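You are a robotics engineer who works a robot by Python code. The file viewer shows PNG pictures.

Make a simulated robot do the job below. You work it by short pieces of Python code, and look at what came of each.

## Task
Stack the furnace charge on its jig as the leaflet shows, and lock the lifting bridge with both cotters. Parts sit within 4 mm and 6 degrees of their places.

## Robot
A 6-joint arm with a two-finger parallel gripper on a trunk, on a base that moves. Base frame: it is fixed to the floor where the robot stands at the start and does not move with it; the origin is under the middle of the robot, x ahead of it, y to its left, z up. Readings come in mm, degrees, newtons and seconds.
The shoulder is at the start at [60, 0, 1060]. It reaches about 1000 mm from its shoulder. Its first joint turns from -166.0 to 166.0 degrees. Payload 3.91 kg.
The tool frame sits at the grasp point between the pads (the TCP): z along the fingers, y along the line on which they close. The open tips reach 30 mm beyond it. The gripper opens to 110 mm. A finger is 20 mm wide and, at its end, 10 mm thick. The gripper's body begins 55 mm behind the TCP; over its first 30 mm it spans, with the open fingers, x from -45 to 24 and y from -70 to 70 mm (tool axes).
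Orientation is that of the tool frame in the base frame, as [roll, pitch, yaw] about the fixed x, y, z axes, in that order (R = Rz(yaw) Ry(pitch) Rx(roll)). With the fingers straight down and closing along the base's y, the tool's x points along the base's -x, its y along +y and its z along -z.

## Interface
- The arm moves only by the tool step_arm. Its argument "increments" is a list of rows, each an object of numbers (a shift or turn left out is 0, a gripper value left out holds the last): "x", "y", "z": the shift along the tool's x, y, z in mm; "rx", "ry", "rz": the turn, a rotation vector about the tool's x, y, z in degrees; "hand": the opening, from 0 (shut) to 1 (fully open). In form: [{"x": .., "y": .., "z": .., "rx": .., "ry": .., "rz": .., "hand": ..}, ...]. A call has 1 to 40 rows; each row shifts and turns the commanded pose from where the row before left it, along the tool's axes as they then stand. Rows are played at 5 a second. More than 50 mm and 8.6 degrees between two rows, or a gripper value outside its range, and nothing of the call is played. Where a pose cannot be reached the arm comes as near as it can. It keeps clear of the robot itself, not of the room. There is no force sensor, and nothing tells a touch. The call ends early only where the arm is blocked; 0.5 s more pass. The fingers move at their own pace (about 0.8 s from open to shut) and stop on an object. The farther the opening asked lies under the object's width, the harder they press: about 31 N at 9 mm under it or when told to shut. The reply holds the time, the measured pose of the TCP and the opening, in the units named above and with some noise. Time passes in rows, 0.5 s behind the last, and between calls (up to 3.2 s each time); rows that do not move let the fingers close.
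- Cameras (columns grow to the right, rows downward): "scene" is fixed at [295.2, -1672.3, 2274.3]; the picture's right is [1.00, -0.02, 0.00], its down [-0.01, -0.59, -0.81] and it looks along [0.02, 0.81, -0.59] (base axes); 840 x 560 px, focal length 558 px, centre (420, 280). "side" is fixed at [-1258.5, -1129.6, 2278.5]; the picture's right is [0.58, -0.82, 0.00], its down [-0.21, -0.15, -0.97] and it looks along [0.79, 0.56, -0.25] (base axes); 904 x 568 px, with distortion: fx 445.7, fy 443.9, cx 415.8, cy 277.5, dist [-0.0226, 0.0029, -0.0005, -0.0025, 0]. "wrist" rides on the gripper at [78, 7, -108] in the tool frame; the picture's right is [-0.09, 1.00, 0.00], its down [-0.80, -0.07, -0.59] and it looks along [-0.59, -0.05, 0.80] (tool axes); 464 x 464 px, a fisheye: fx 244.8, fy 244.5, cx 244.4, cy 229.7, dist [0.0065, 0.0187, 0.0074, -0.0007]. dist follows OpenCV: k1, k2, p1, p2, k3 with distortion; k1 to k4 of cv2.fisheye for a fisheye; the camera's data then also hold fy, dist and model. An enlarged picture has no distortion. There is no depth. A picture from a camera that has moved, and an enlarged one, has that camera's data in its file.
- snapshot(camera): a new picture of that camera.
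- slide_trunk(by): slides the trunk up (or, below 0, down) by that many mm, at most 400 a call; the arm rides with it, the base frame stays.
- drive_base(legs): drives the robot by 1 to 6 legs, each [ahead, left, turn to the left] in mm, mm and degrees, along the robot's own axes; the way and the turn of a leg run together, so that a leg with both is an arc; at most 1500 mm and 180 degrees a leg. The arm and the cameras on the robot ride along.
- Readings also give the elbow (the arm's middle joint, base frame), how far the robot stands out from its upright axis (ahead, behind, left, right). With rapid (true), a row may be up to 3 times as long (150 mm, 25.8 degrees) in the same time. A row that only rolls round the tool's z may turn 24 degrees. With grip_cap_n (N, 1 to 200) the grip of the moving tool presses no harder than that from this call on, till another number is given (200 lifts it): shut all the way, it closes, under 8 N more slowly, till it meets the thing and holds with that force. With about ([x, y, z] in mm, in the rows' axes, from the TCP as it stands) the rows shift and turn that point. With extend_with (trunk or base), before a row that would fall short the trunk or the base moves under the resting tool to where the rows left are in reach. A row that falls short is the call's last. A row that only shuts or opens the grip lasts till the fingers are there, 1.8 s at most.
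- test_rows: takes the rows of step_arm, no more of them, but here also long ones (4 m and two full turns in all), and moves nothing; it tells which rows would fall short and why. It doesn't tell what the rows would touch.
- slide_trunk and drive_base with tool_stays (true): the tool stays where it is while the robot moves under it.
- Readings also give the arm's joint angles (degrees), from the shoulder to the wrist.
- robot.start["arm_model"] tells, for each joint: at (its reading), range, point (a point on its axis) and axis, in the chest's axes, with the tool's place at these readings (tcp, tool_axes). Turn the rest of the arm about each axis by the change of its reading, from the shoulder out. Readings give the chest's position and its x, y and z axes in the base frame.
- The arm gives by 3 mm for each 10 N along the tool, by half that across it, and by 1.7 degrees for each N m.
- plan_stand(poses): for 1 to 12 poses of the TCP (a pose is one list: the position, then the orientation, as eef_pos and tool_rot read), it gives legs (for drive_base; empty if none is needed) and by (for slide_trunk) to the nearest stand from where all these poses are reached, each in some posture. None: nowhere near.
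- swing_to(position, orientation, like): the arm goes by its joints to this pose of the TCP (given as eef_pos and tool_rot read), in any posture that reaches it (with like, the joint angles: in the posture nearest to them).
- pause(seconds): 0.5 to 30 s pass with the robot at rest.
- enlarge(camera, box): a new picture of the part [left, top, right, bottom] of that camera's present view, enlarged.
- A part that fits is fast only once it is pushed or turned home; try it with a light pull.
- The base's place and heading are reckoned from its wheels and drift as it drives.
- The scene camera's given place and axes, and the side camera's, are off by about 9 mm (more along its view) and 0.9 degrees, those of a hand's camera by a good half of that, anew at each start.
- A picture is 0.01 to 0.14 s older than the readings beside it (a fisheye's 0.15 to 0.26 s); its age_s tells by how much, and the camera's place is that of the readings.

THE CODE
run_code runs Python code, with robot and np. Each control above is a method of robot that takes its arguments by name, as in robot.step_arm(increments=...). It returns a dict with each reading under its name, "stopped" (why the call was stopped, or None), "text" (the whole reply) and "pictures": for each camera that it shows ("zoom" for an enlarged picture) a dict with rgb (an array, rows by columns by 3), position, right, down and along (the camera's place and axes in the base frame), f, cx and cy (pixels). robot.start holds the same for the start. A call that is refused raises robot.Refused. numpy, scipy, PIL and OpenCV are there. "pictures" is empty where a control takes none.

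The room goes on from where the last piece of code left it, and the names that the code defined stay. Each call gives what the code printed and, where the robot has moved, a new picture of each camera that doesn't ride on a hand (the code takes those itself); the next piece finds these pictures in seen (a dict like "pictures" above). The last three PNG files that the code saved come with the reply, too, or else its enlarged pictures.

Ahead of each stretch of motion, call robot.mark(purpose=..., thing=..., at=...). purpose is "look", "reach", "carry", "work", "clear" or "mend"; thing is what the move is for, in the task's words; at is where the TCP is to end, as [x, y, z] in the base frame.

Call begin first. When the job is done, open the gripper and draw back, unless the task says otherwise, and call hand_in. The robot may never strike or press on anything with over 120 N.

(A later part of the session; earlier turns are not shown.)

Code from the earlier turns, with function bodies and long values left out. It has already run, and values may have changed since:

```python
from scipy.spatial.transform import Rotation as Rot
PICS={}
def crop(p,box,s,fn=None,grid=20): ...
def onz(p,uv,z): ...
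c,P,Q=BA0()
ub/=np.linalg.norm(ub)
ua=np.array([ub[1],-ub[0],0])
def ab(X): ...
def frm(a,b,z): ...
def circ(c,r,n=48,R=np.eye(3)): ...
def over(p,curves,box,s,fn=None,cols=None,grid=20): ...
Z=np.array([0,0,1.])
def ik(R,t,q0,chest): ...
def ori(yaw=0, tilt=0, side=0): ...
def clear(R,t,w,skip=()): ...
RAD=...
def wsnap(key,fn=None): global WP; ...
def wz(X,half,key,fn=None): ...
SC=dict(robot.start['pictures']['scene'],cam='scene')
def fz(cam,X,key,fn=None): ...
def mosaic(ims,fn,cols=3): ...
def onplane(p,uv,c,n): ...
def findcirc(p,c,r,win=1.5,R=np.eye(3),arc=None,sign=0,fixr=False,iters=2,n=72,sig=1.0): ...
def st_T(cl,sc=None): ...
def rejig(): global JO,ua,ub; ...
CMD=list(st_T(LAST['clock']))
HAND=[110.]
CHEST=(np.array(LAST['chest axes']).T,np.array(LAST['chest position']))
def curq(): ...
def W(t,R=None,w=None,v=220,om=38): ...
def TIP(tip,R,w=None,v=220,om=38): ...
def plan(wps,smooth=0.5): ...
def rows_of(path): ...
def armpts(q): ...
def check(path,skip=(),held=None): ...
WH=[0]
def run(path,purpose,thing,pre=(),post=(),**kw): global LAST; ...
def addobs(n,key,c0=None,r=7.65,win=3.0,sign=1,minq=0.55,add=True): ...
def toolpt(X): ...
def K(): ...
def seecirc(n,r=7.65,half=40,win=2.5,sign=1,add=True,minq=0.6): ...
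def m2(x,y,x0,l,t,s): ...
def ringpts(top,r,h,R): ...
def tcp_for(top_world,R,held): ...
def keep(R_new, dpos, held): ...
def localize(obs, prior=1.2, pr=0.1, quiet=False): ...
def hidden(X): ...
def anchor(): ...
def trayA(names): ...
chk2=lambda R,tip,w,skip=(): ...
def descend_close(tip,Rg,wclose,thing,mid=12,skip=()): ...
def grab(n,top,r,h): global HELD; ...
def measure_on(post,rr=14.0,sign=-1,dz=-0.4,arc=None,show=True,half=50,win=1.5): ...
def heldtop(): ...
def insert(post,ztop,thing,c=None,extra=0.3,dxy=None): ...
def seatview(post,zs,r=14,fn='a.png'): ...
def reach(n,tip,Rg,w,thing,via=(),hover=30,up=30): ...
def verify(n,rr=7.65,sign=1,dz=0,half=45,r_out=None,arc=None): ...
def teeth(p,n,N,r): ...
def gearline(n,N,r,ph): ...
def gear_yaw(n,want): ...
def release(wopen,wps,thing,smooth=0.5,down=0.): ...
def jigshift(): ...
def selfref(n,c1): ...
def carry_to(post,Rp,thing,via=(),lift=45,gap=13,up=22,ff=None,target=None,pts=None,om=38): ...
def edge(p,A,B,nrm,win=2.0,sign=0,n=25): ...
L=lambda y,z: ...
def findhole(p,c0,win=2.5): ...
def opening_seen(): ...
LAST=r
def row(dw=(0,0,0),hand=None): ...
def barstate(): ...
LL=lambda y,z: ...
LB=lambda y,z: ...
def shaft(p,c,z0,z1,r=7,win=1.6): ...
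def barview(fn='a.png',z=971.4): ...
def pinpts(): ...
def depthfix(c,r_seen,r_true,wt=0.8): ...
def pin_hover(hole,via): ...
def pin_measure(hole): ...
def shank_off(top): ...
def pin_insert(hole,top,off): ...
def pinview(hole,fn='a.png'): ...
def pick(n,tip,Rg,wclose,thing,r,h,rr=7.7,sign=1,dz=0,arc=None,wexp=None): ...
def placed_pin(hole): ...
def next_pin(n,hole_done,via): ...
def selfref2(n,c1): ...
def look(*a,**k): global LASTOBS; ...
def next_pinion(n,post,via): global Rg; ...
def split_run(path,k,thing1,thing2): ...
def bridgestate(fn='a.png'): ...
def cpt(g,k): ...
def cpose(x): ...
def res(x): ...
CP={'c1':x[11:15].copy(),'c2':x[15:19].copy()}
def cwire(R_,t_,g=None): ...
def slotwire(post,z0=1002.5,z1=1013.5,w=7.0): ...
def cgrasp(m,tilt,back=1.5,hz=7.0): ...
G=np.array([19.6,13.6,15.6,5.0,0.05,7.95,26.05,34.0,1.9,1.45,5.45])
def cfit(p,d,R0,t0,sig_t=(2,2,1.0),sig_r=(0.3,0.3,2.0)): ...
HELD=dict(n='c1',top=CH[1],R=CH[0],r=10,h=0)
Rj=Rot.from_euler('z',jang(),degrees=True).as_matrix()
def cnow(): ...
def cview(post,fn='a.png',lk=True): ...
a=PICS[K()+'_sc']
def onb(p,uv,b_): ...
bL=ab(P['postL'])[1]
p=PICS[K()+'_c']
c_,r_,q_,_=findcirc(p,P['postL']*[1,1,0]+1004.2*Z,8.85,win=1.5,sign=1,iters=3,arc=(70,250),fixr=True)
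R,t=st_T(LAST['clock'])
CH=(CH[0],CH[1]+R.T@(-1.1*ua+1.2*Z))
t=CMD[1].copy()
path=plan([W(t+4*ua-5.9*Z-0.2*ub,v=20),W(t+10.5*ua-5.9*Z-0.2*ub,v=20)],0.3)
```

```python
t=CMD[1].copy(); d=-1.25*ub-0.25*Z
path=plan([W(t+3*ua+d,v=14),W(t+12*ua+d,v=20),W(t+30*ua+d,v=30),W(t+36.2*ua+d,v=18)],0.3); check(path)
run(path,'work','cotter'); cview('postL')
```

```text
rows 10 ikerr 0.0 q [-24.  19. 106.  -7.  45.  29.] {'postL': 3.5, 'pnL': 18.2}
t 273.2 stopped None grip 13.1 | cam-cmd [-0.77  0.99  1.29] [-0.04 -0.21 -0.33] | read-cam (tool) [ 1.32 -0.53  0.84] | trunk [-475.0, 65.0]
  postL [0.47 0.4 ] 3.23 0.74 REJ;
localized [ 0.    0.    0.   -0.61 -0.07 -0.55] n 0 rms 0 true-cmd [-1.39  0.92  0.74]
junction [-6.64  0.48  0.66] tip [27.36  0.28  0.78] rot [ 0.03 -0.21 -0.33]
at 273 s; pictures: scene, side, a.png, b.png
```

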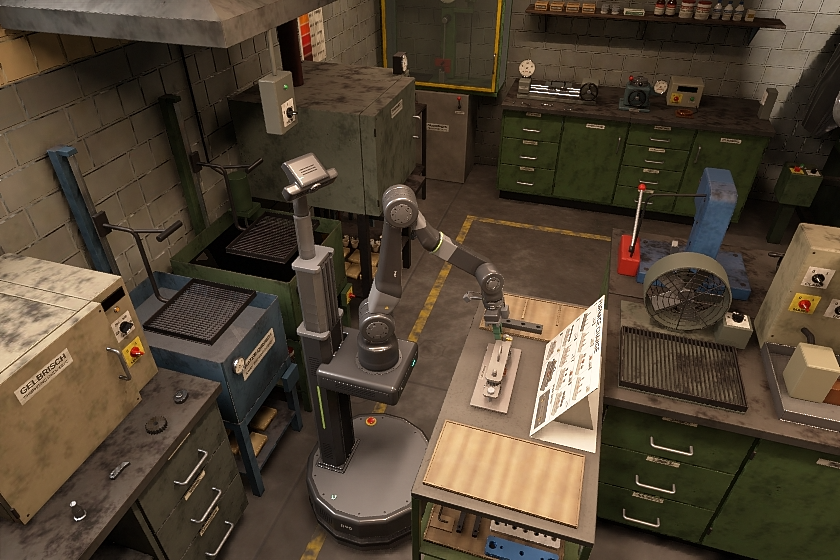

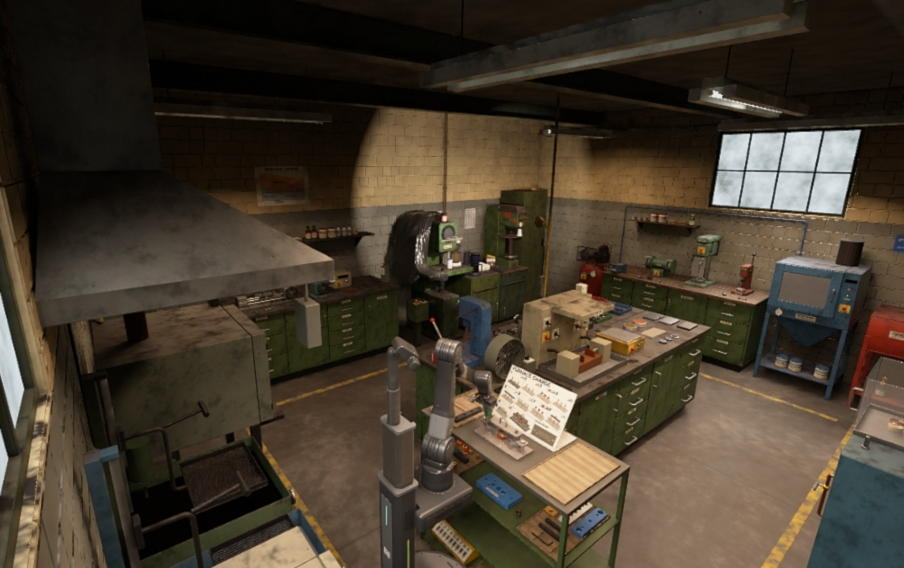

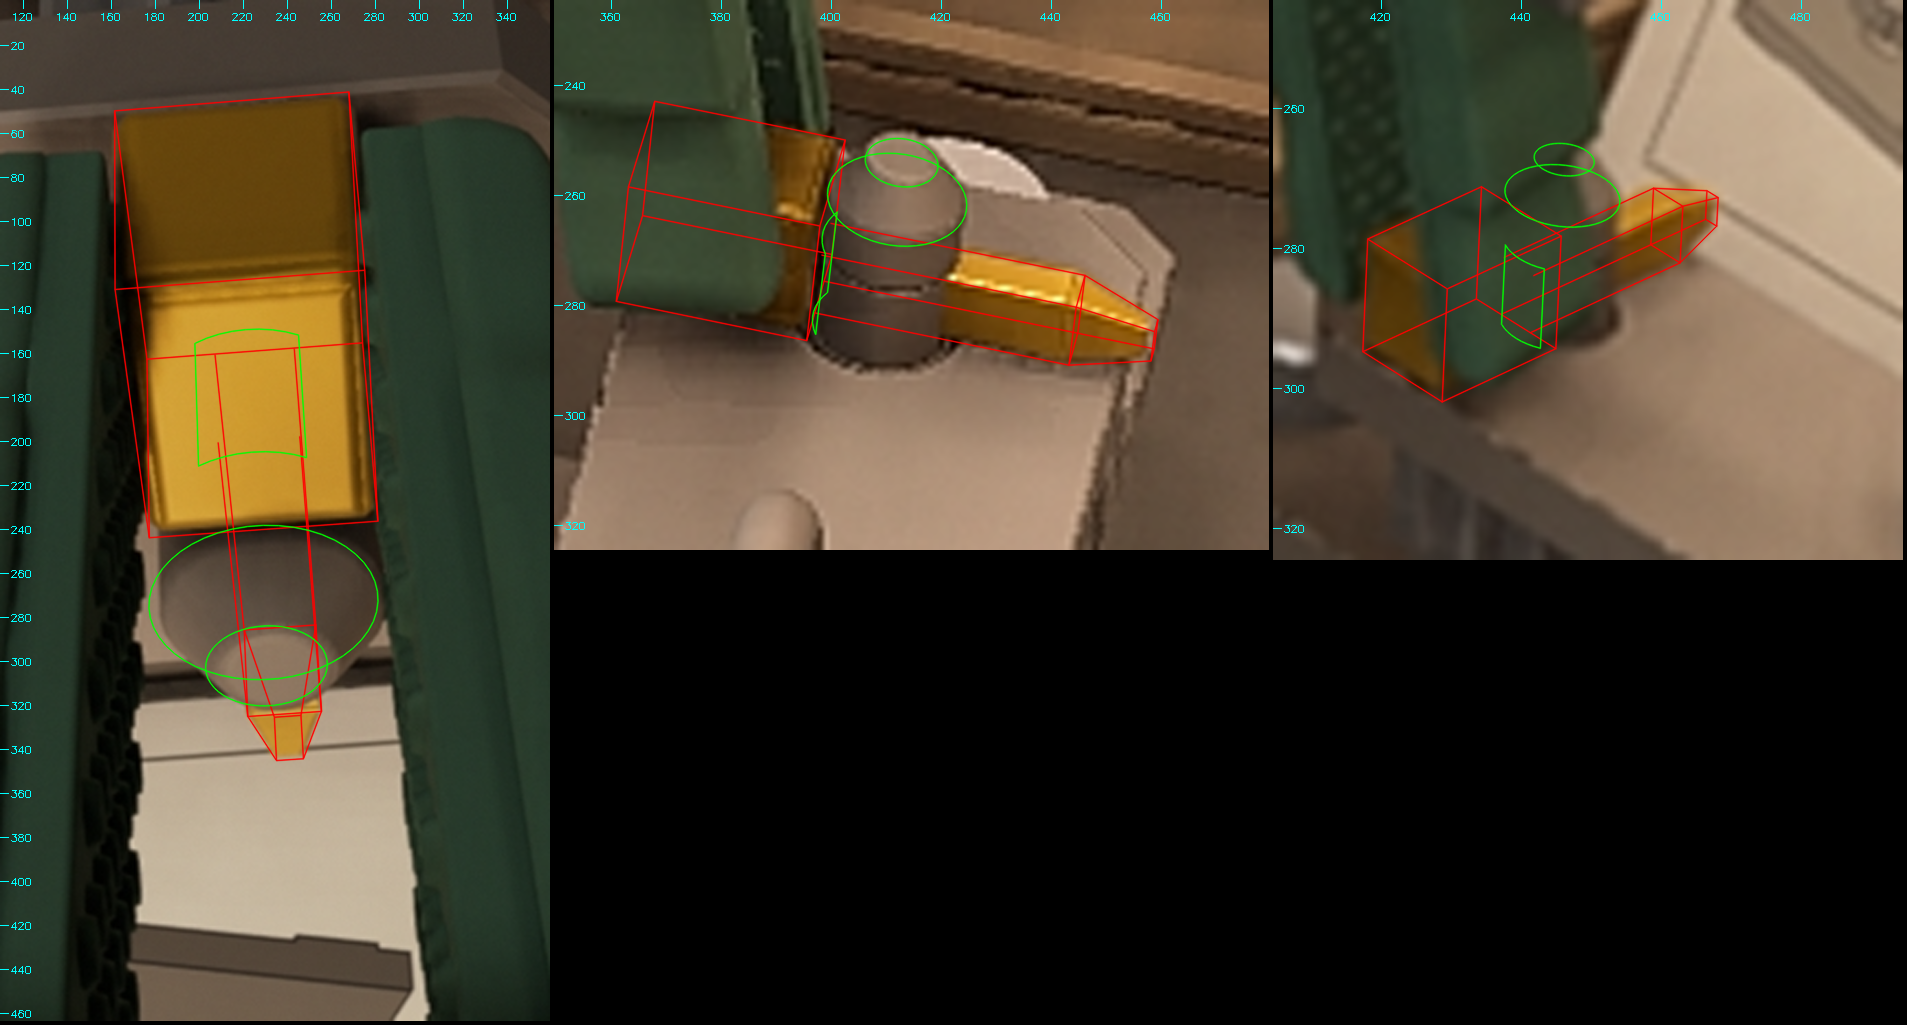

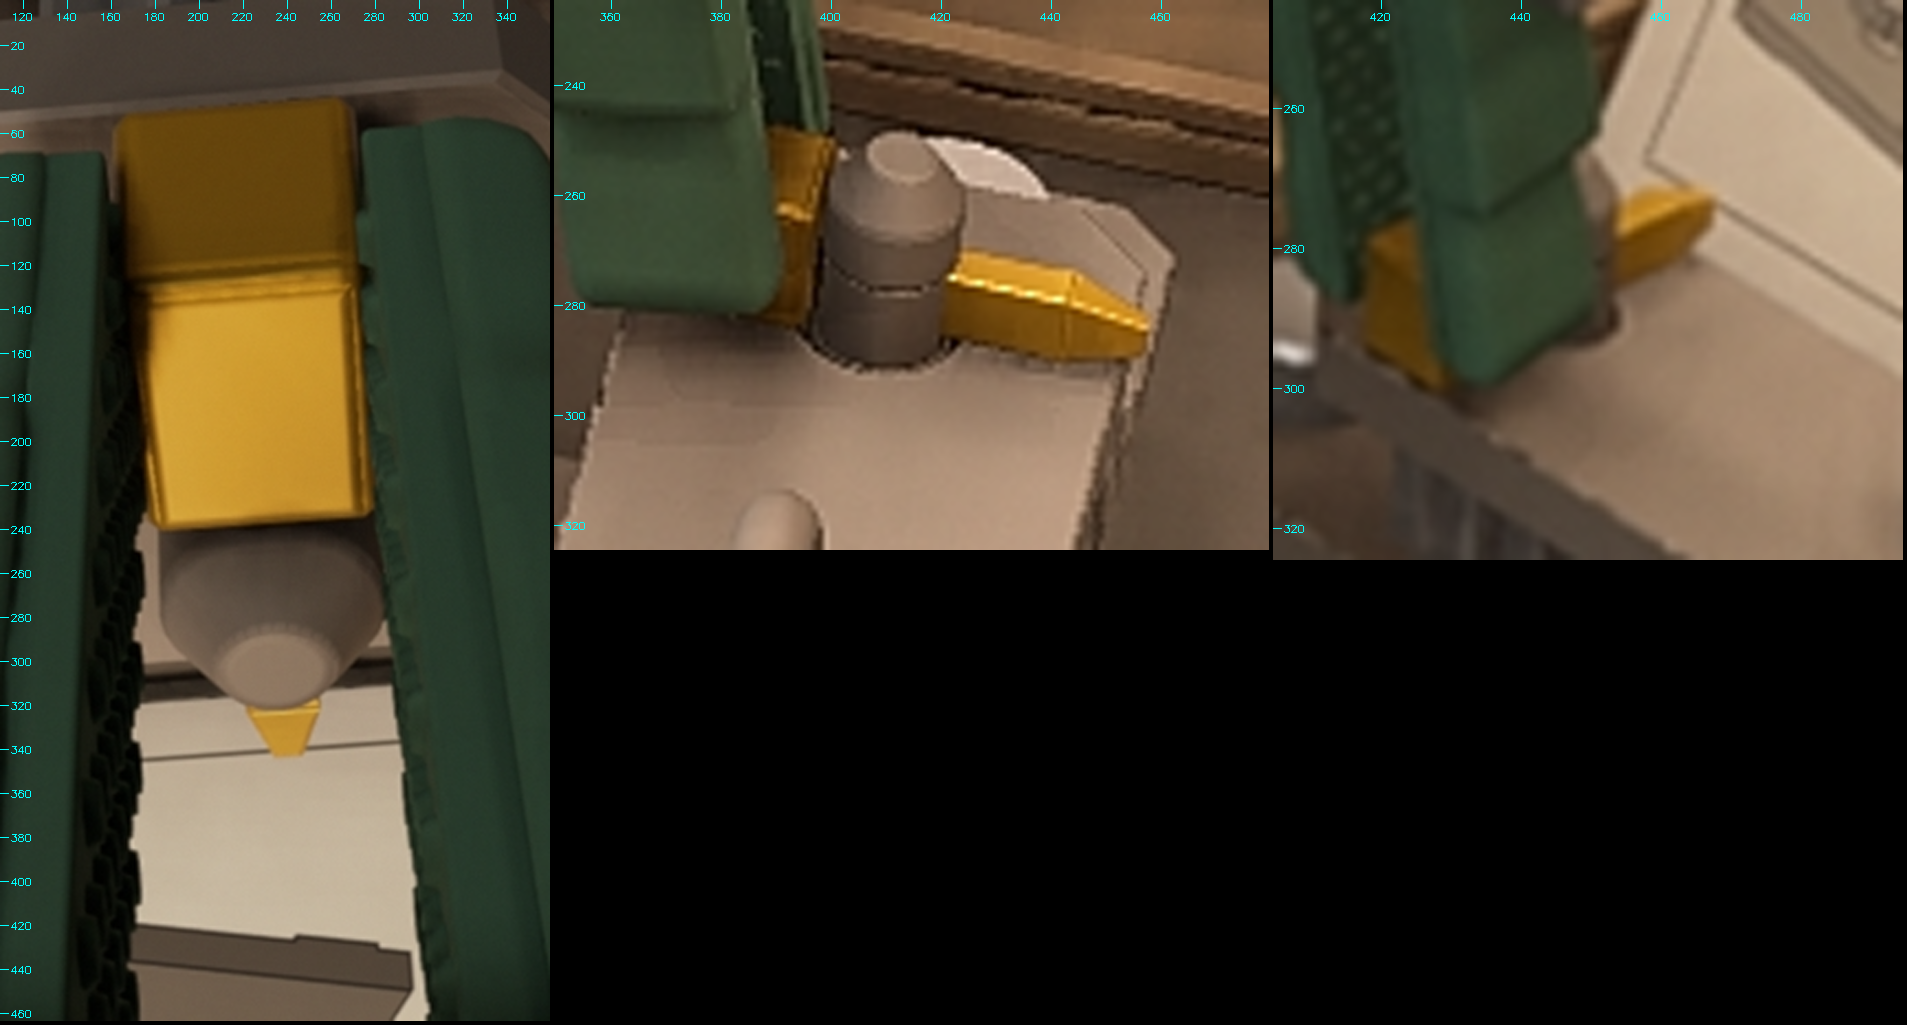

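```python
k0=K(); X0=frm(0,85,1012); a0=fz('scene',X0,k0+'_s0'); p0=wz(np.array([250,205.]),42,k0+'_w0')
run(None,'work','cotter',pre=[row(0.8*ua-0.15*Z),row(0.8*ua-0.15*Z)])
localize([]); anchor()
a1=fz('scene',X0,K()+'_s0'); p1=wz(np.array([250,205.]),42,K()+'_w0')
mosaic([crop(a0,(370,245,480,315),7,None,10),crop(a1,(370,245,480,315),7,None,10),crop(p0,(120,130,340,400),3,None,20),crop(p1,(120,130,340,400),3,None,20)],'a.png',2)
Rc,tc=cnow(); print(ab(tc))
```

```text
t 273.7 stopped None grip 13.1 | cam-cmd [-2.39 -0.08 -0.12] [ 0.08  0.1  -0.17] | read-cam (tool) [-0.23  0.19 -0.13] | trunk [-475.0, 65.0]
localized [0.   0.   0.   0.13 0.06 0.09] n 0 rms 0 true-cmd [-2.26 -0.02 -0.03]
[  -7.4    84.79 1004.42]
at 274 s; pictures: scene, side, a.png
```

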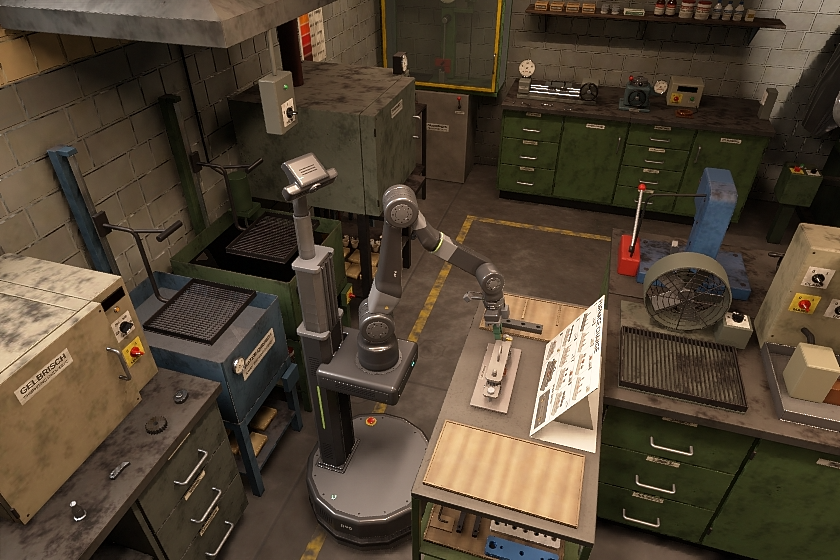

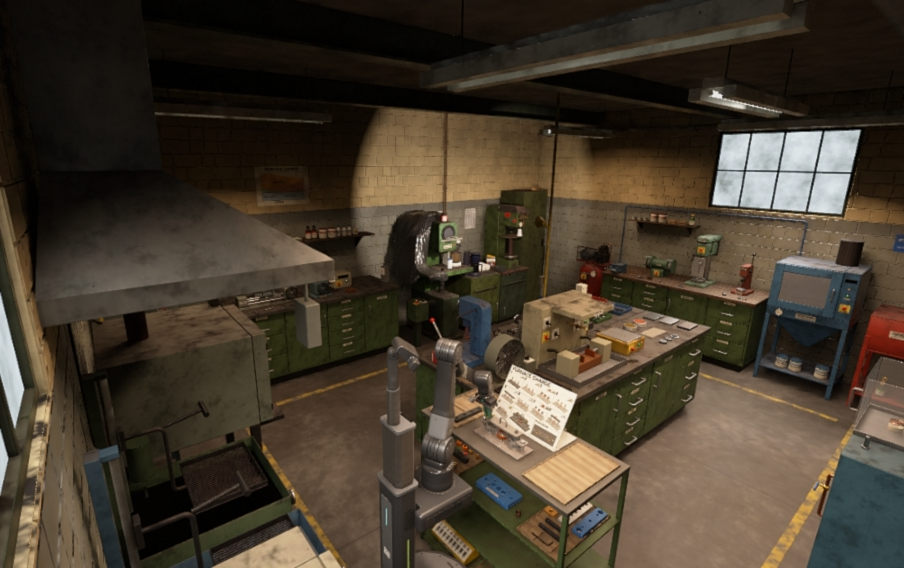

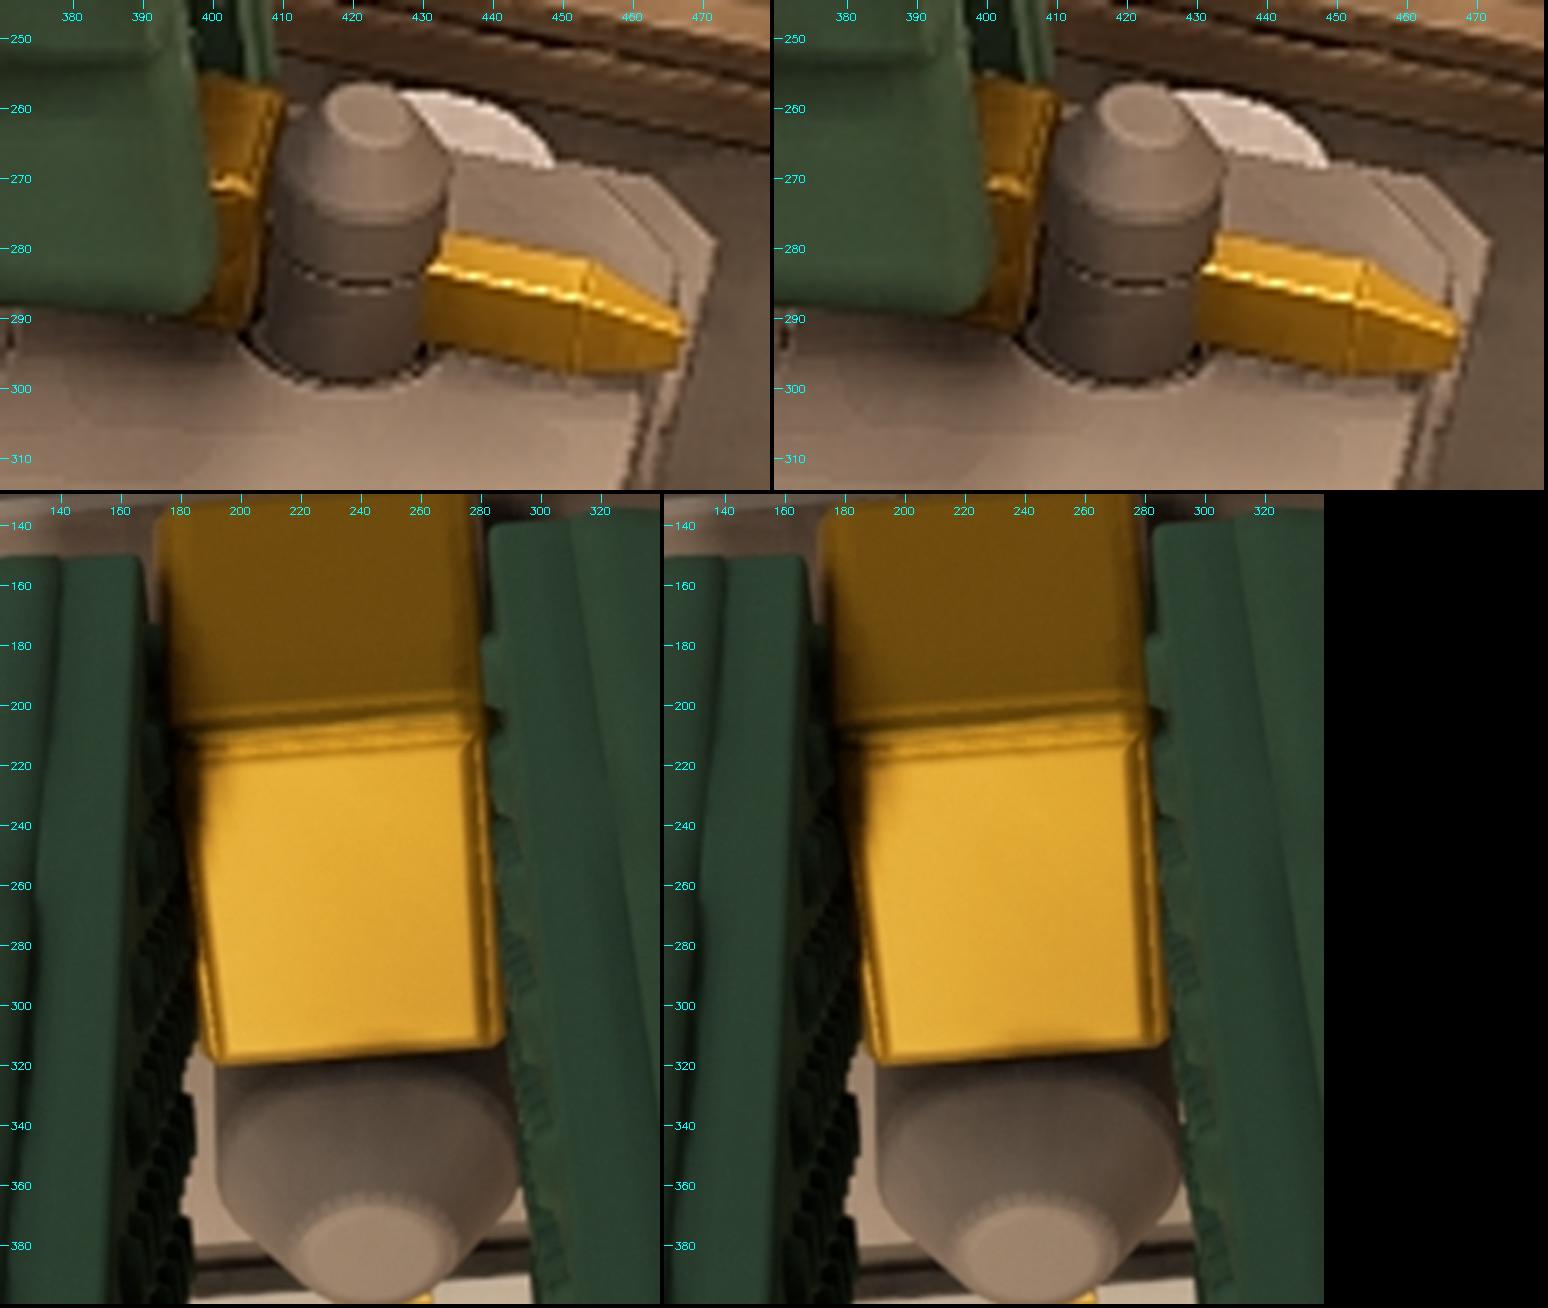

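```python
P['cotL']=frm(-17,85,1020.2)
Rg,tip=cgrasp('c2',0,back=1.5,hz=5.5)
t1=CMD[1].copy(); sv=(HAND[0],WH[0]); HAND[0]=30; WH[0]=0
wps=[W(t1+[0,0,30]-4*ua,v=120),W(t1+10*ub-3*ua+[0,0,44]),TIP(frm(45,215,1048),ori(-22,-8),30),TIP(frm(190,325,1000),ori(-58,-2),30),TIP(tip+[0,0,50]-6*ua,Rg,30,v=150),TIP(tip+[0,0,25],Rg,v=80)]
path=plan(wps); check(path)
q=curq()
for R_,t_,w_ in path:
    q,e=ik(R_,t_,q,CHEST); print(np.round(ab(t_+30*R_[:,2])),round(w_),np.round(q),clear(R_,t_,w_))
full=path+[(Rg,tip-30*Rg[:,2],30)]
print(robot.test_rows(increments=rows_of(full))['text'])
HAND[0],WH[0]=sv
```

```text
rows 17 ikerr 0.0 q [-31.  74.  15.  -0.  90. 102.] {'postL': 11.4, 'pnL': 24.6}
[ -21.   85. 1018.] 30 [-24.  18. 106.  -7.  45.  29.] {'postL': 11.4, 'pnL': 24.6}
[ -21.   88. 1032.] 30 [-25.  17. 105.  -7.  48.  29.] {'postL': 13.4}
[ -16.  103. 1047.] 30 [-27.  17. 102.  -7.  52.  33.] {'postL': 23.4}
[  -2.  131. 1054.] 30 [-30.  19.  97.  -8.  55.  40.] {}
[  18.  166. 1052.] 30 [-33.  24.  91.  -8.  58.  49.] {}
[  39.  200. 1048.] 30 [-34.  29.  85.  -8.  62.  57.] {}
[  64.  228. 1041.] 30 [-35.  34.  78.  -7.  65.  64.] {}
[  92.  250. 1032.] 30 [-35.  39.  70.  -6.  68.  71.] {}
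[ 121.  272. 1023.] 30 [-35.  44.  62.  -5.  72.  77.] {}
[ 149.  294. 1013.] 30 [-35.  50.  53.  -4.  76.  83.] {}
[ 178.  313. 1003.] 30 [-34.  56.  44.  -3.  80.  89.] {}
[205. 324. 993.] 30 [-34.  61.  35.  -2.  84.  94.] {}
[230. 328. 981.] 30 [-33.  66.  27.  -1.  87.  98.] {}
[249. 330. 968.] 30 [-32.  70.  20.  -0.  90. 101.] {}
[260. 330. 955.] 30 [-31.  73.  16.  -0.  91. 102.] {}
[263. 331. 946.] 30 [-31.  74.  16.  -0.  90. 102.] {}
[263. 331. 943.] 30 [-31.  74.  15.  -0.  90. 102.] {}
every row is in reach
at 274 s; pictures: scene, side
```

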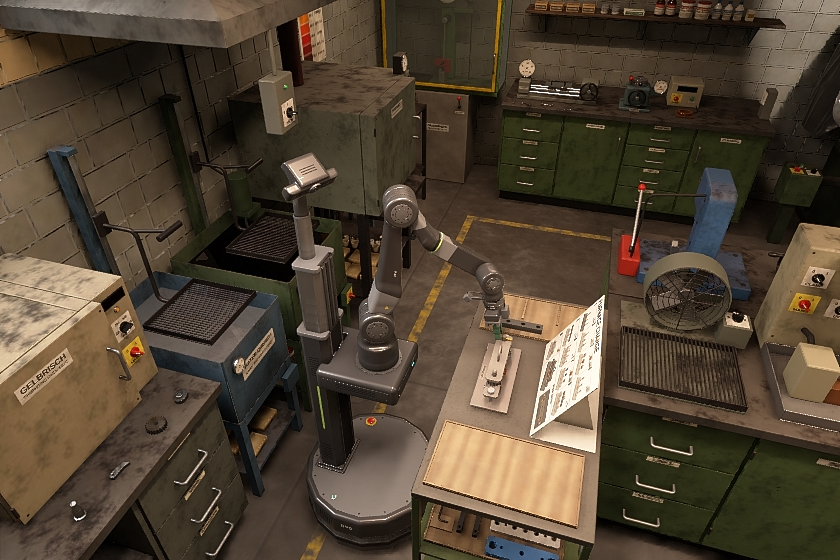

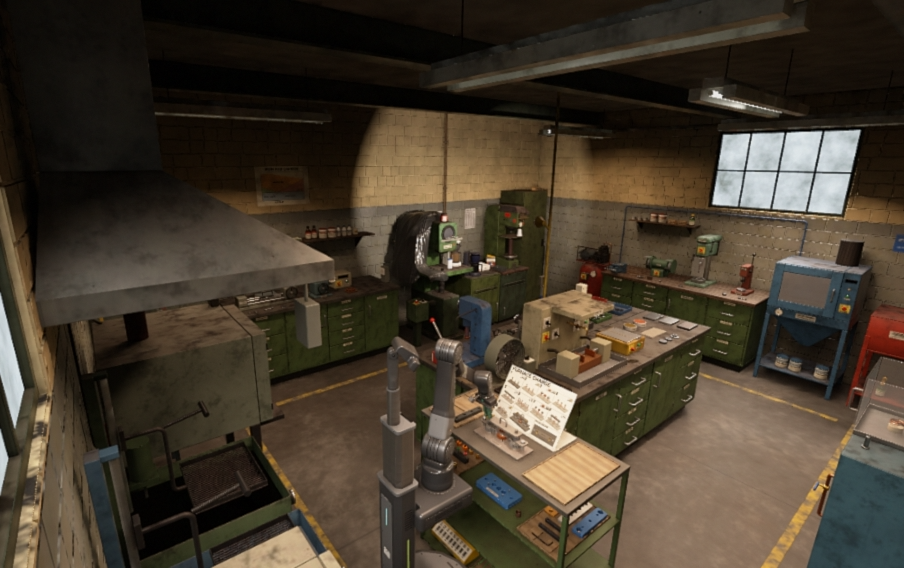

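```python
for nm,uv in dict(redbase=(620,272),fan=(647,318),benchedge=(608,300),benchedge2=(609,260)).items():
    print(nm,np.round(ab(onz(SC,np.array(uv,float),905))))
release(30,wps[:2],'cotter'); localize([],quiet=True); anchor()
X0=frm(0,85,1012); a1=fz('scene',X0,K()+'_s0'); b1=fz('side',X0,K()+'_d0'); p1=wz(X0-8*ua,50,K()+'_w0')
cs=cwire(Rj,frm(-7,85,1004.2))
mosaic([crop(p1,(100,60,380,420),2,None,20),over(a1,cs,(360,235,480,325),6),over(b1,cs,(410,250,495,320),7)],'a.png',3)
```

```text
redbase [381. 762. 905.]
fan [485. 479. 905.]
benchedge [340. 549. 905.]
benchedge2 [333. 842. 905.]
rows 5 ikerr 0.0 q [-26.  15. 103.  -7.  53.  29.] {'postL': 11.3, 'pnL': 23.2}
t 275.7 stopped None grip 29.7 | cam-cmd [ 1.16 -1.58  0.42] [ 0.07 -0.41 -0.15] | read-cam (tool) [-0.28  0.39 -1.74] | trunk [-475.0, 65.0]
at 276 s; pictures: scene, side, a.png
```

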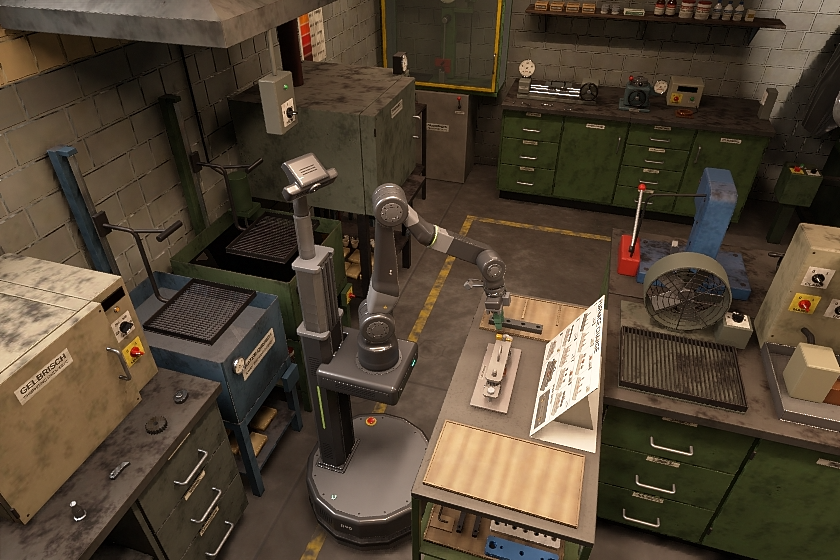

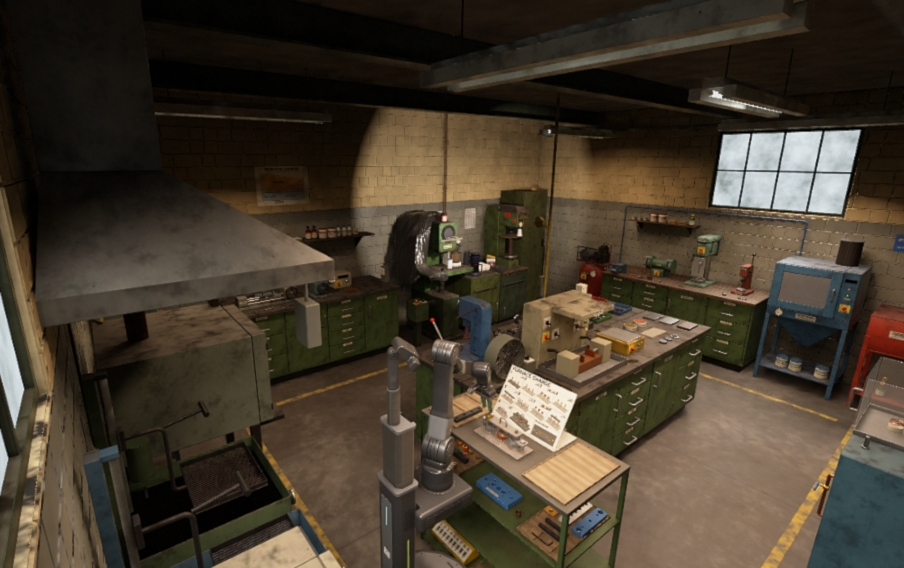

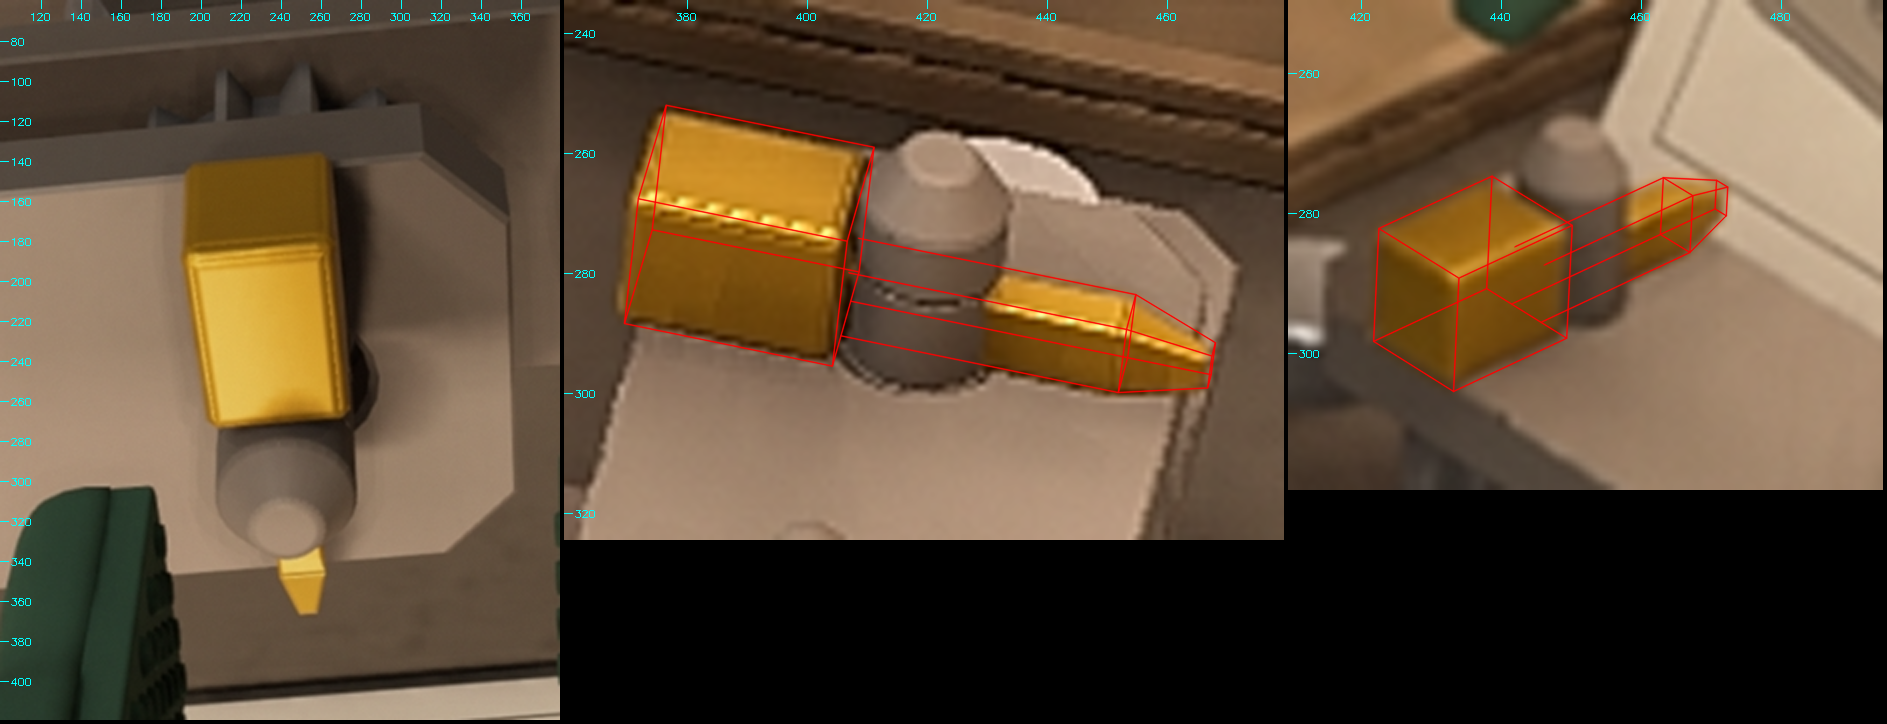

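```python
RAD['cotL']=12
path=plan(wps[2:]); check(path); run(path,'reach','cotter'); localize([]); anchor()
R_,t_=cpose(CP['c2']); p=wz(R_@[5,0,8]+t_,45,K()+'_c'); b=fz('side',t_+8*Z,K()+'_sd')
R,t=st_T(LAST['clock']); h=LAST['grip_width']/2
tipl=[[R@np.array([x,s*y,30])+t for x,y in[(10,h),(-10,h),(-10,h+10),(10,h+10),(10,h)]] for s in(1,-1)]
mosaic([WP,over(p,cwire(R_,t_),(100,20,380,420),2.5),over(b,cwire(R_,t_)+tipl,(400,220,510,330),6)],'a.png',3)
```

```text
rows 15 ikerr 0.0 q [-31.  74.  15.  -0.  90. 102.] {}
t 279.8 stopped None grip 29.7 | cam-cmd [ 0.39 -2.31  1.48] [-0.36  0.09 -0.07] | read-cam (tool) [ 0.77 -0.72 -0.31] | trunk [-475.0, 65.0]
localized [ 0.    0.    0.   -0.36  0.39  0.16] n 0 rms 0 true-cmd [ 0.03 -1.92  1.64]
at 280 s; pictures: scene, side, a.png
```

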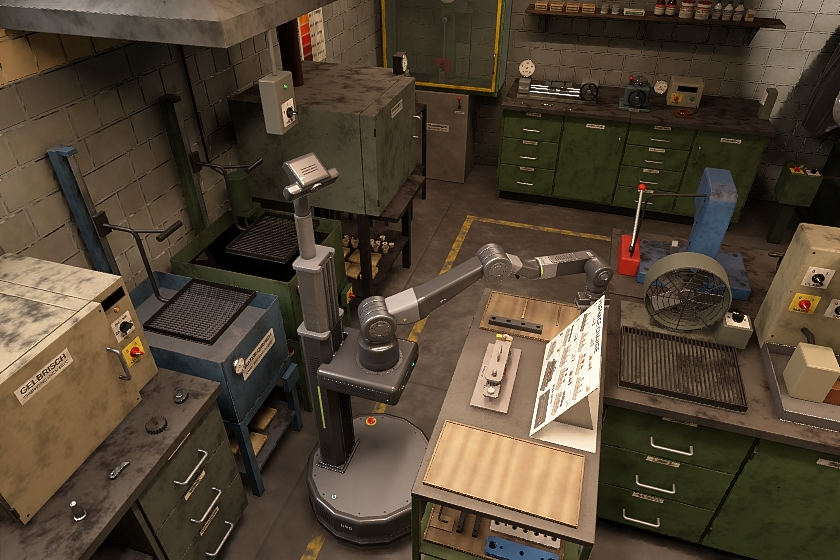

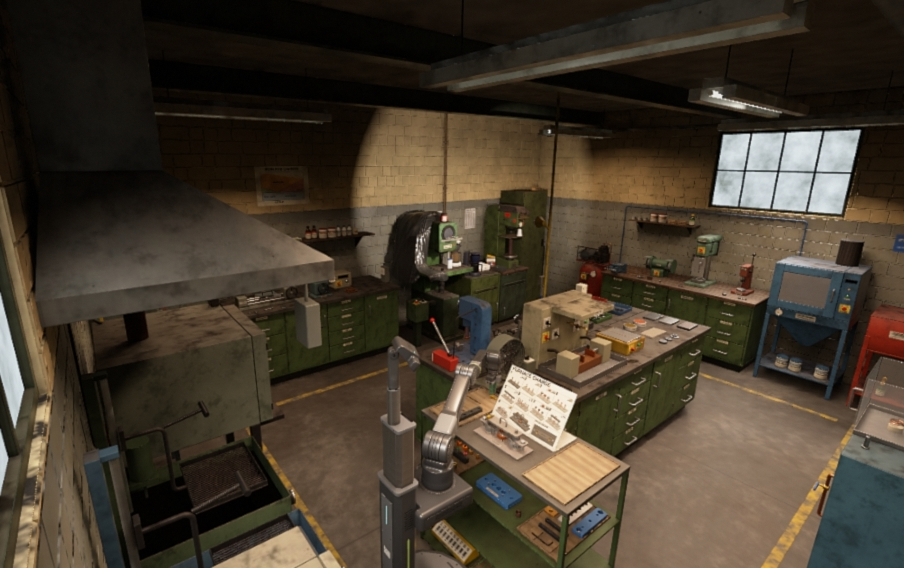

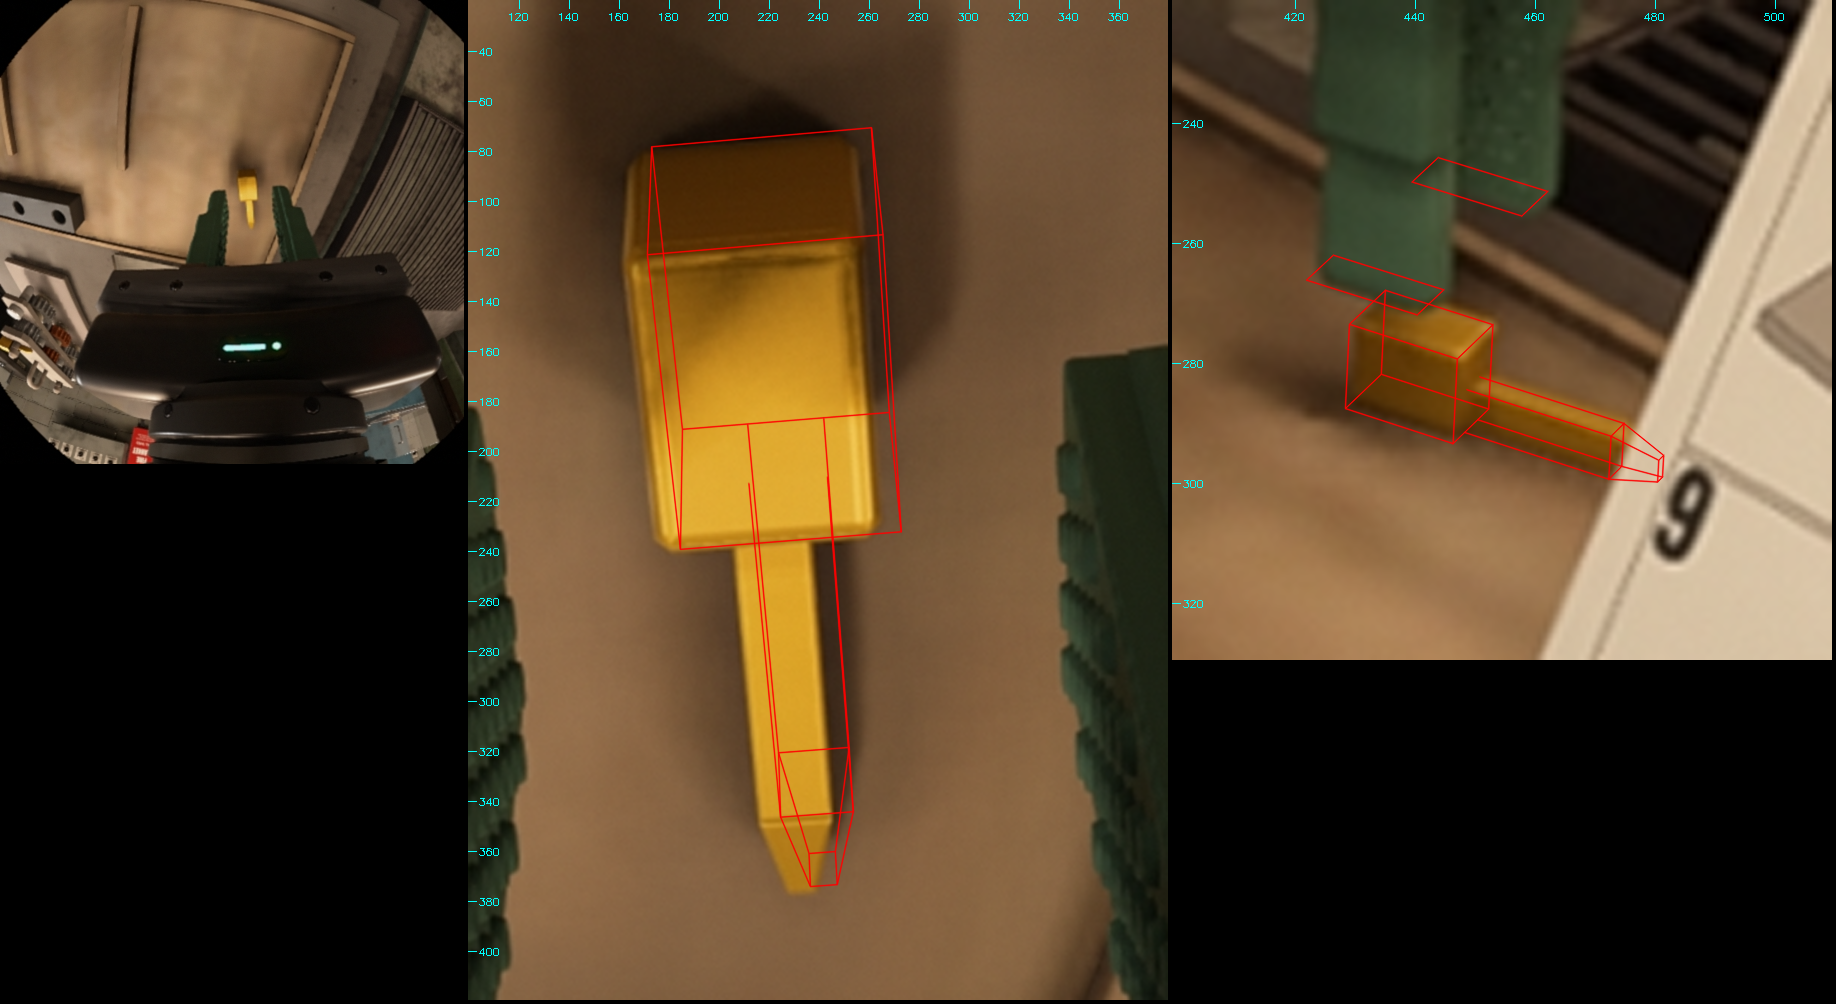

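```python
tip1=tip+R_@np.array([0.3,-1.3,0])
descend_close(tip1,Rg,4,'cotter',mid=10); localize([]); anchor()
R,t=st_T(LAST['clock']); print('tip',ab(t+30*R[:,2]))
p=wz(R_@[5,0,8]+t_,45,K()+'_c'); b=fz('side',t_+8*Z,K()+'_sd')
h=LAST['grip_width']/2
tipl=[[R@np.array([x,s*y,30])+t for x,y in[(10,h),(-10,h),(-10,h+10),(10,h+10),(10,h)]] for s in(1,-1)]
mosaic([crop(p,(110,20,360,420),3.5,None,20),over(b,cwire(R_,t_)+tipl,(405,240,495,320),9)],'a.png')
```

```text
rows 4 ikerr 0.0 q [-31.  75.  18.  -0.  87. 102.] {'floor': 4.8}
t 281.3 stopped None grip 12.8 | cam-cmd [ 1.09  0.98 -1.4 ] [-0.36  0.24 -0.01] | read-cam (tool) [ 0.28  1.08 -0.9 ] | trunk [-475.0, 65.0]
localized [0.   0.   0.   0.54 0.14 0.45] n 0 rms 0 true-cmd [ 1.63  1.13 -0.95]
tip [263.36 331.18 916.85]
at 281 s; pictures: scene, side, a.png
```

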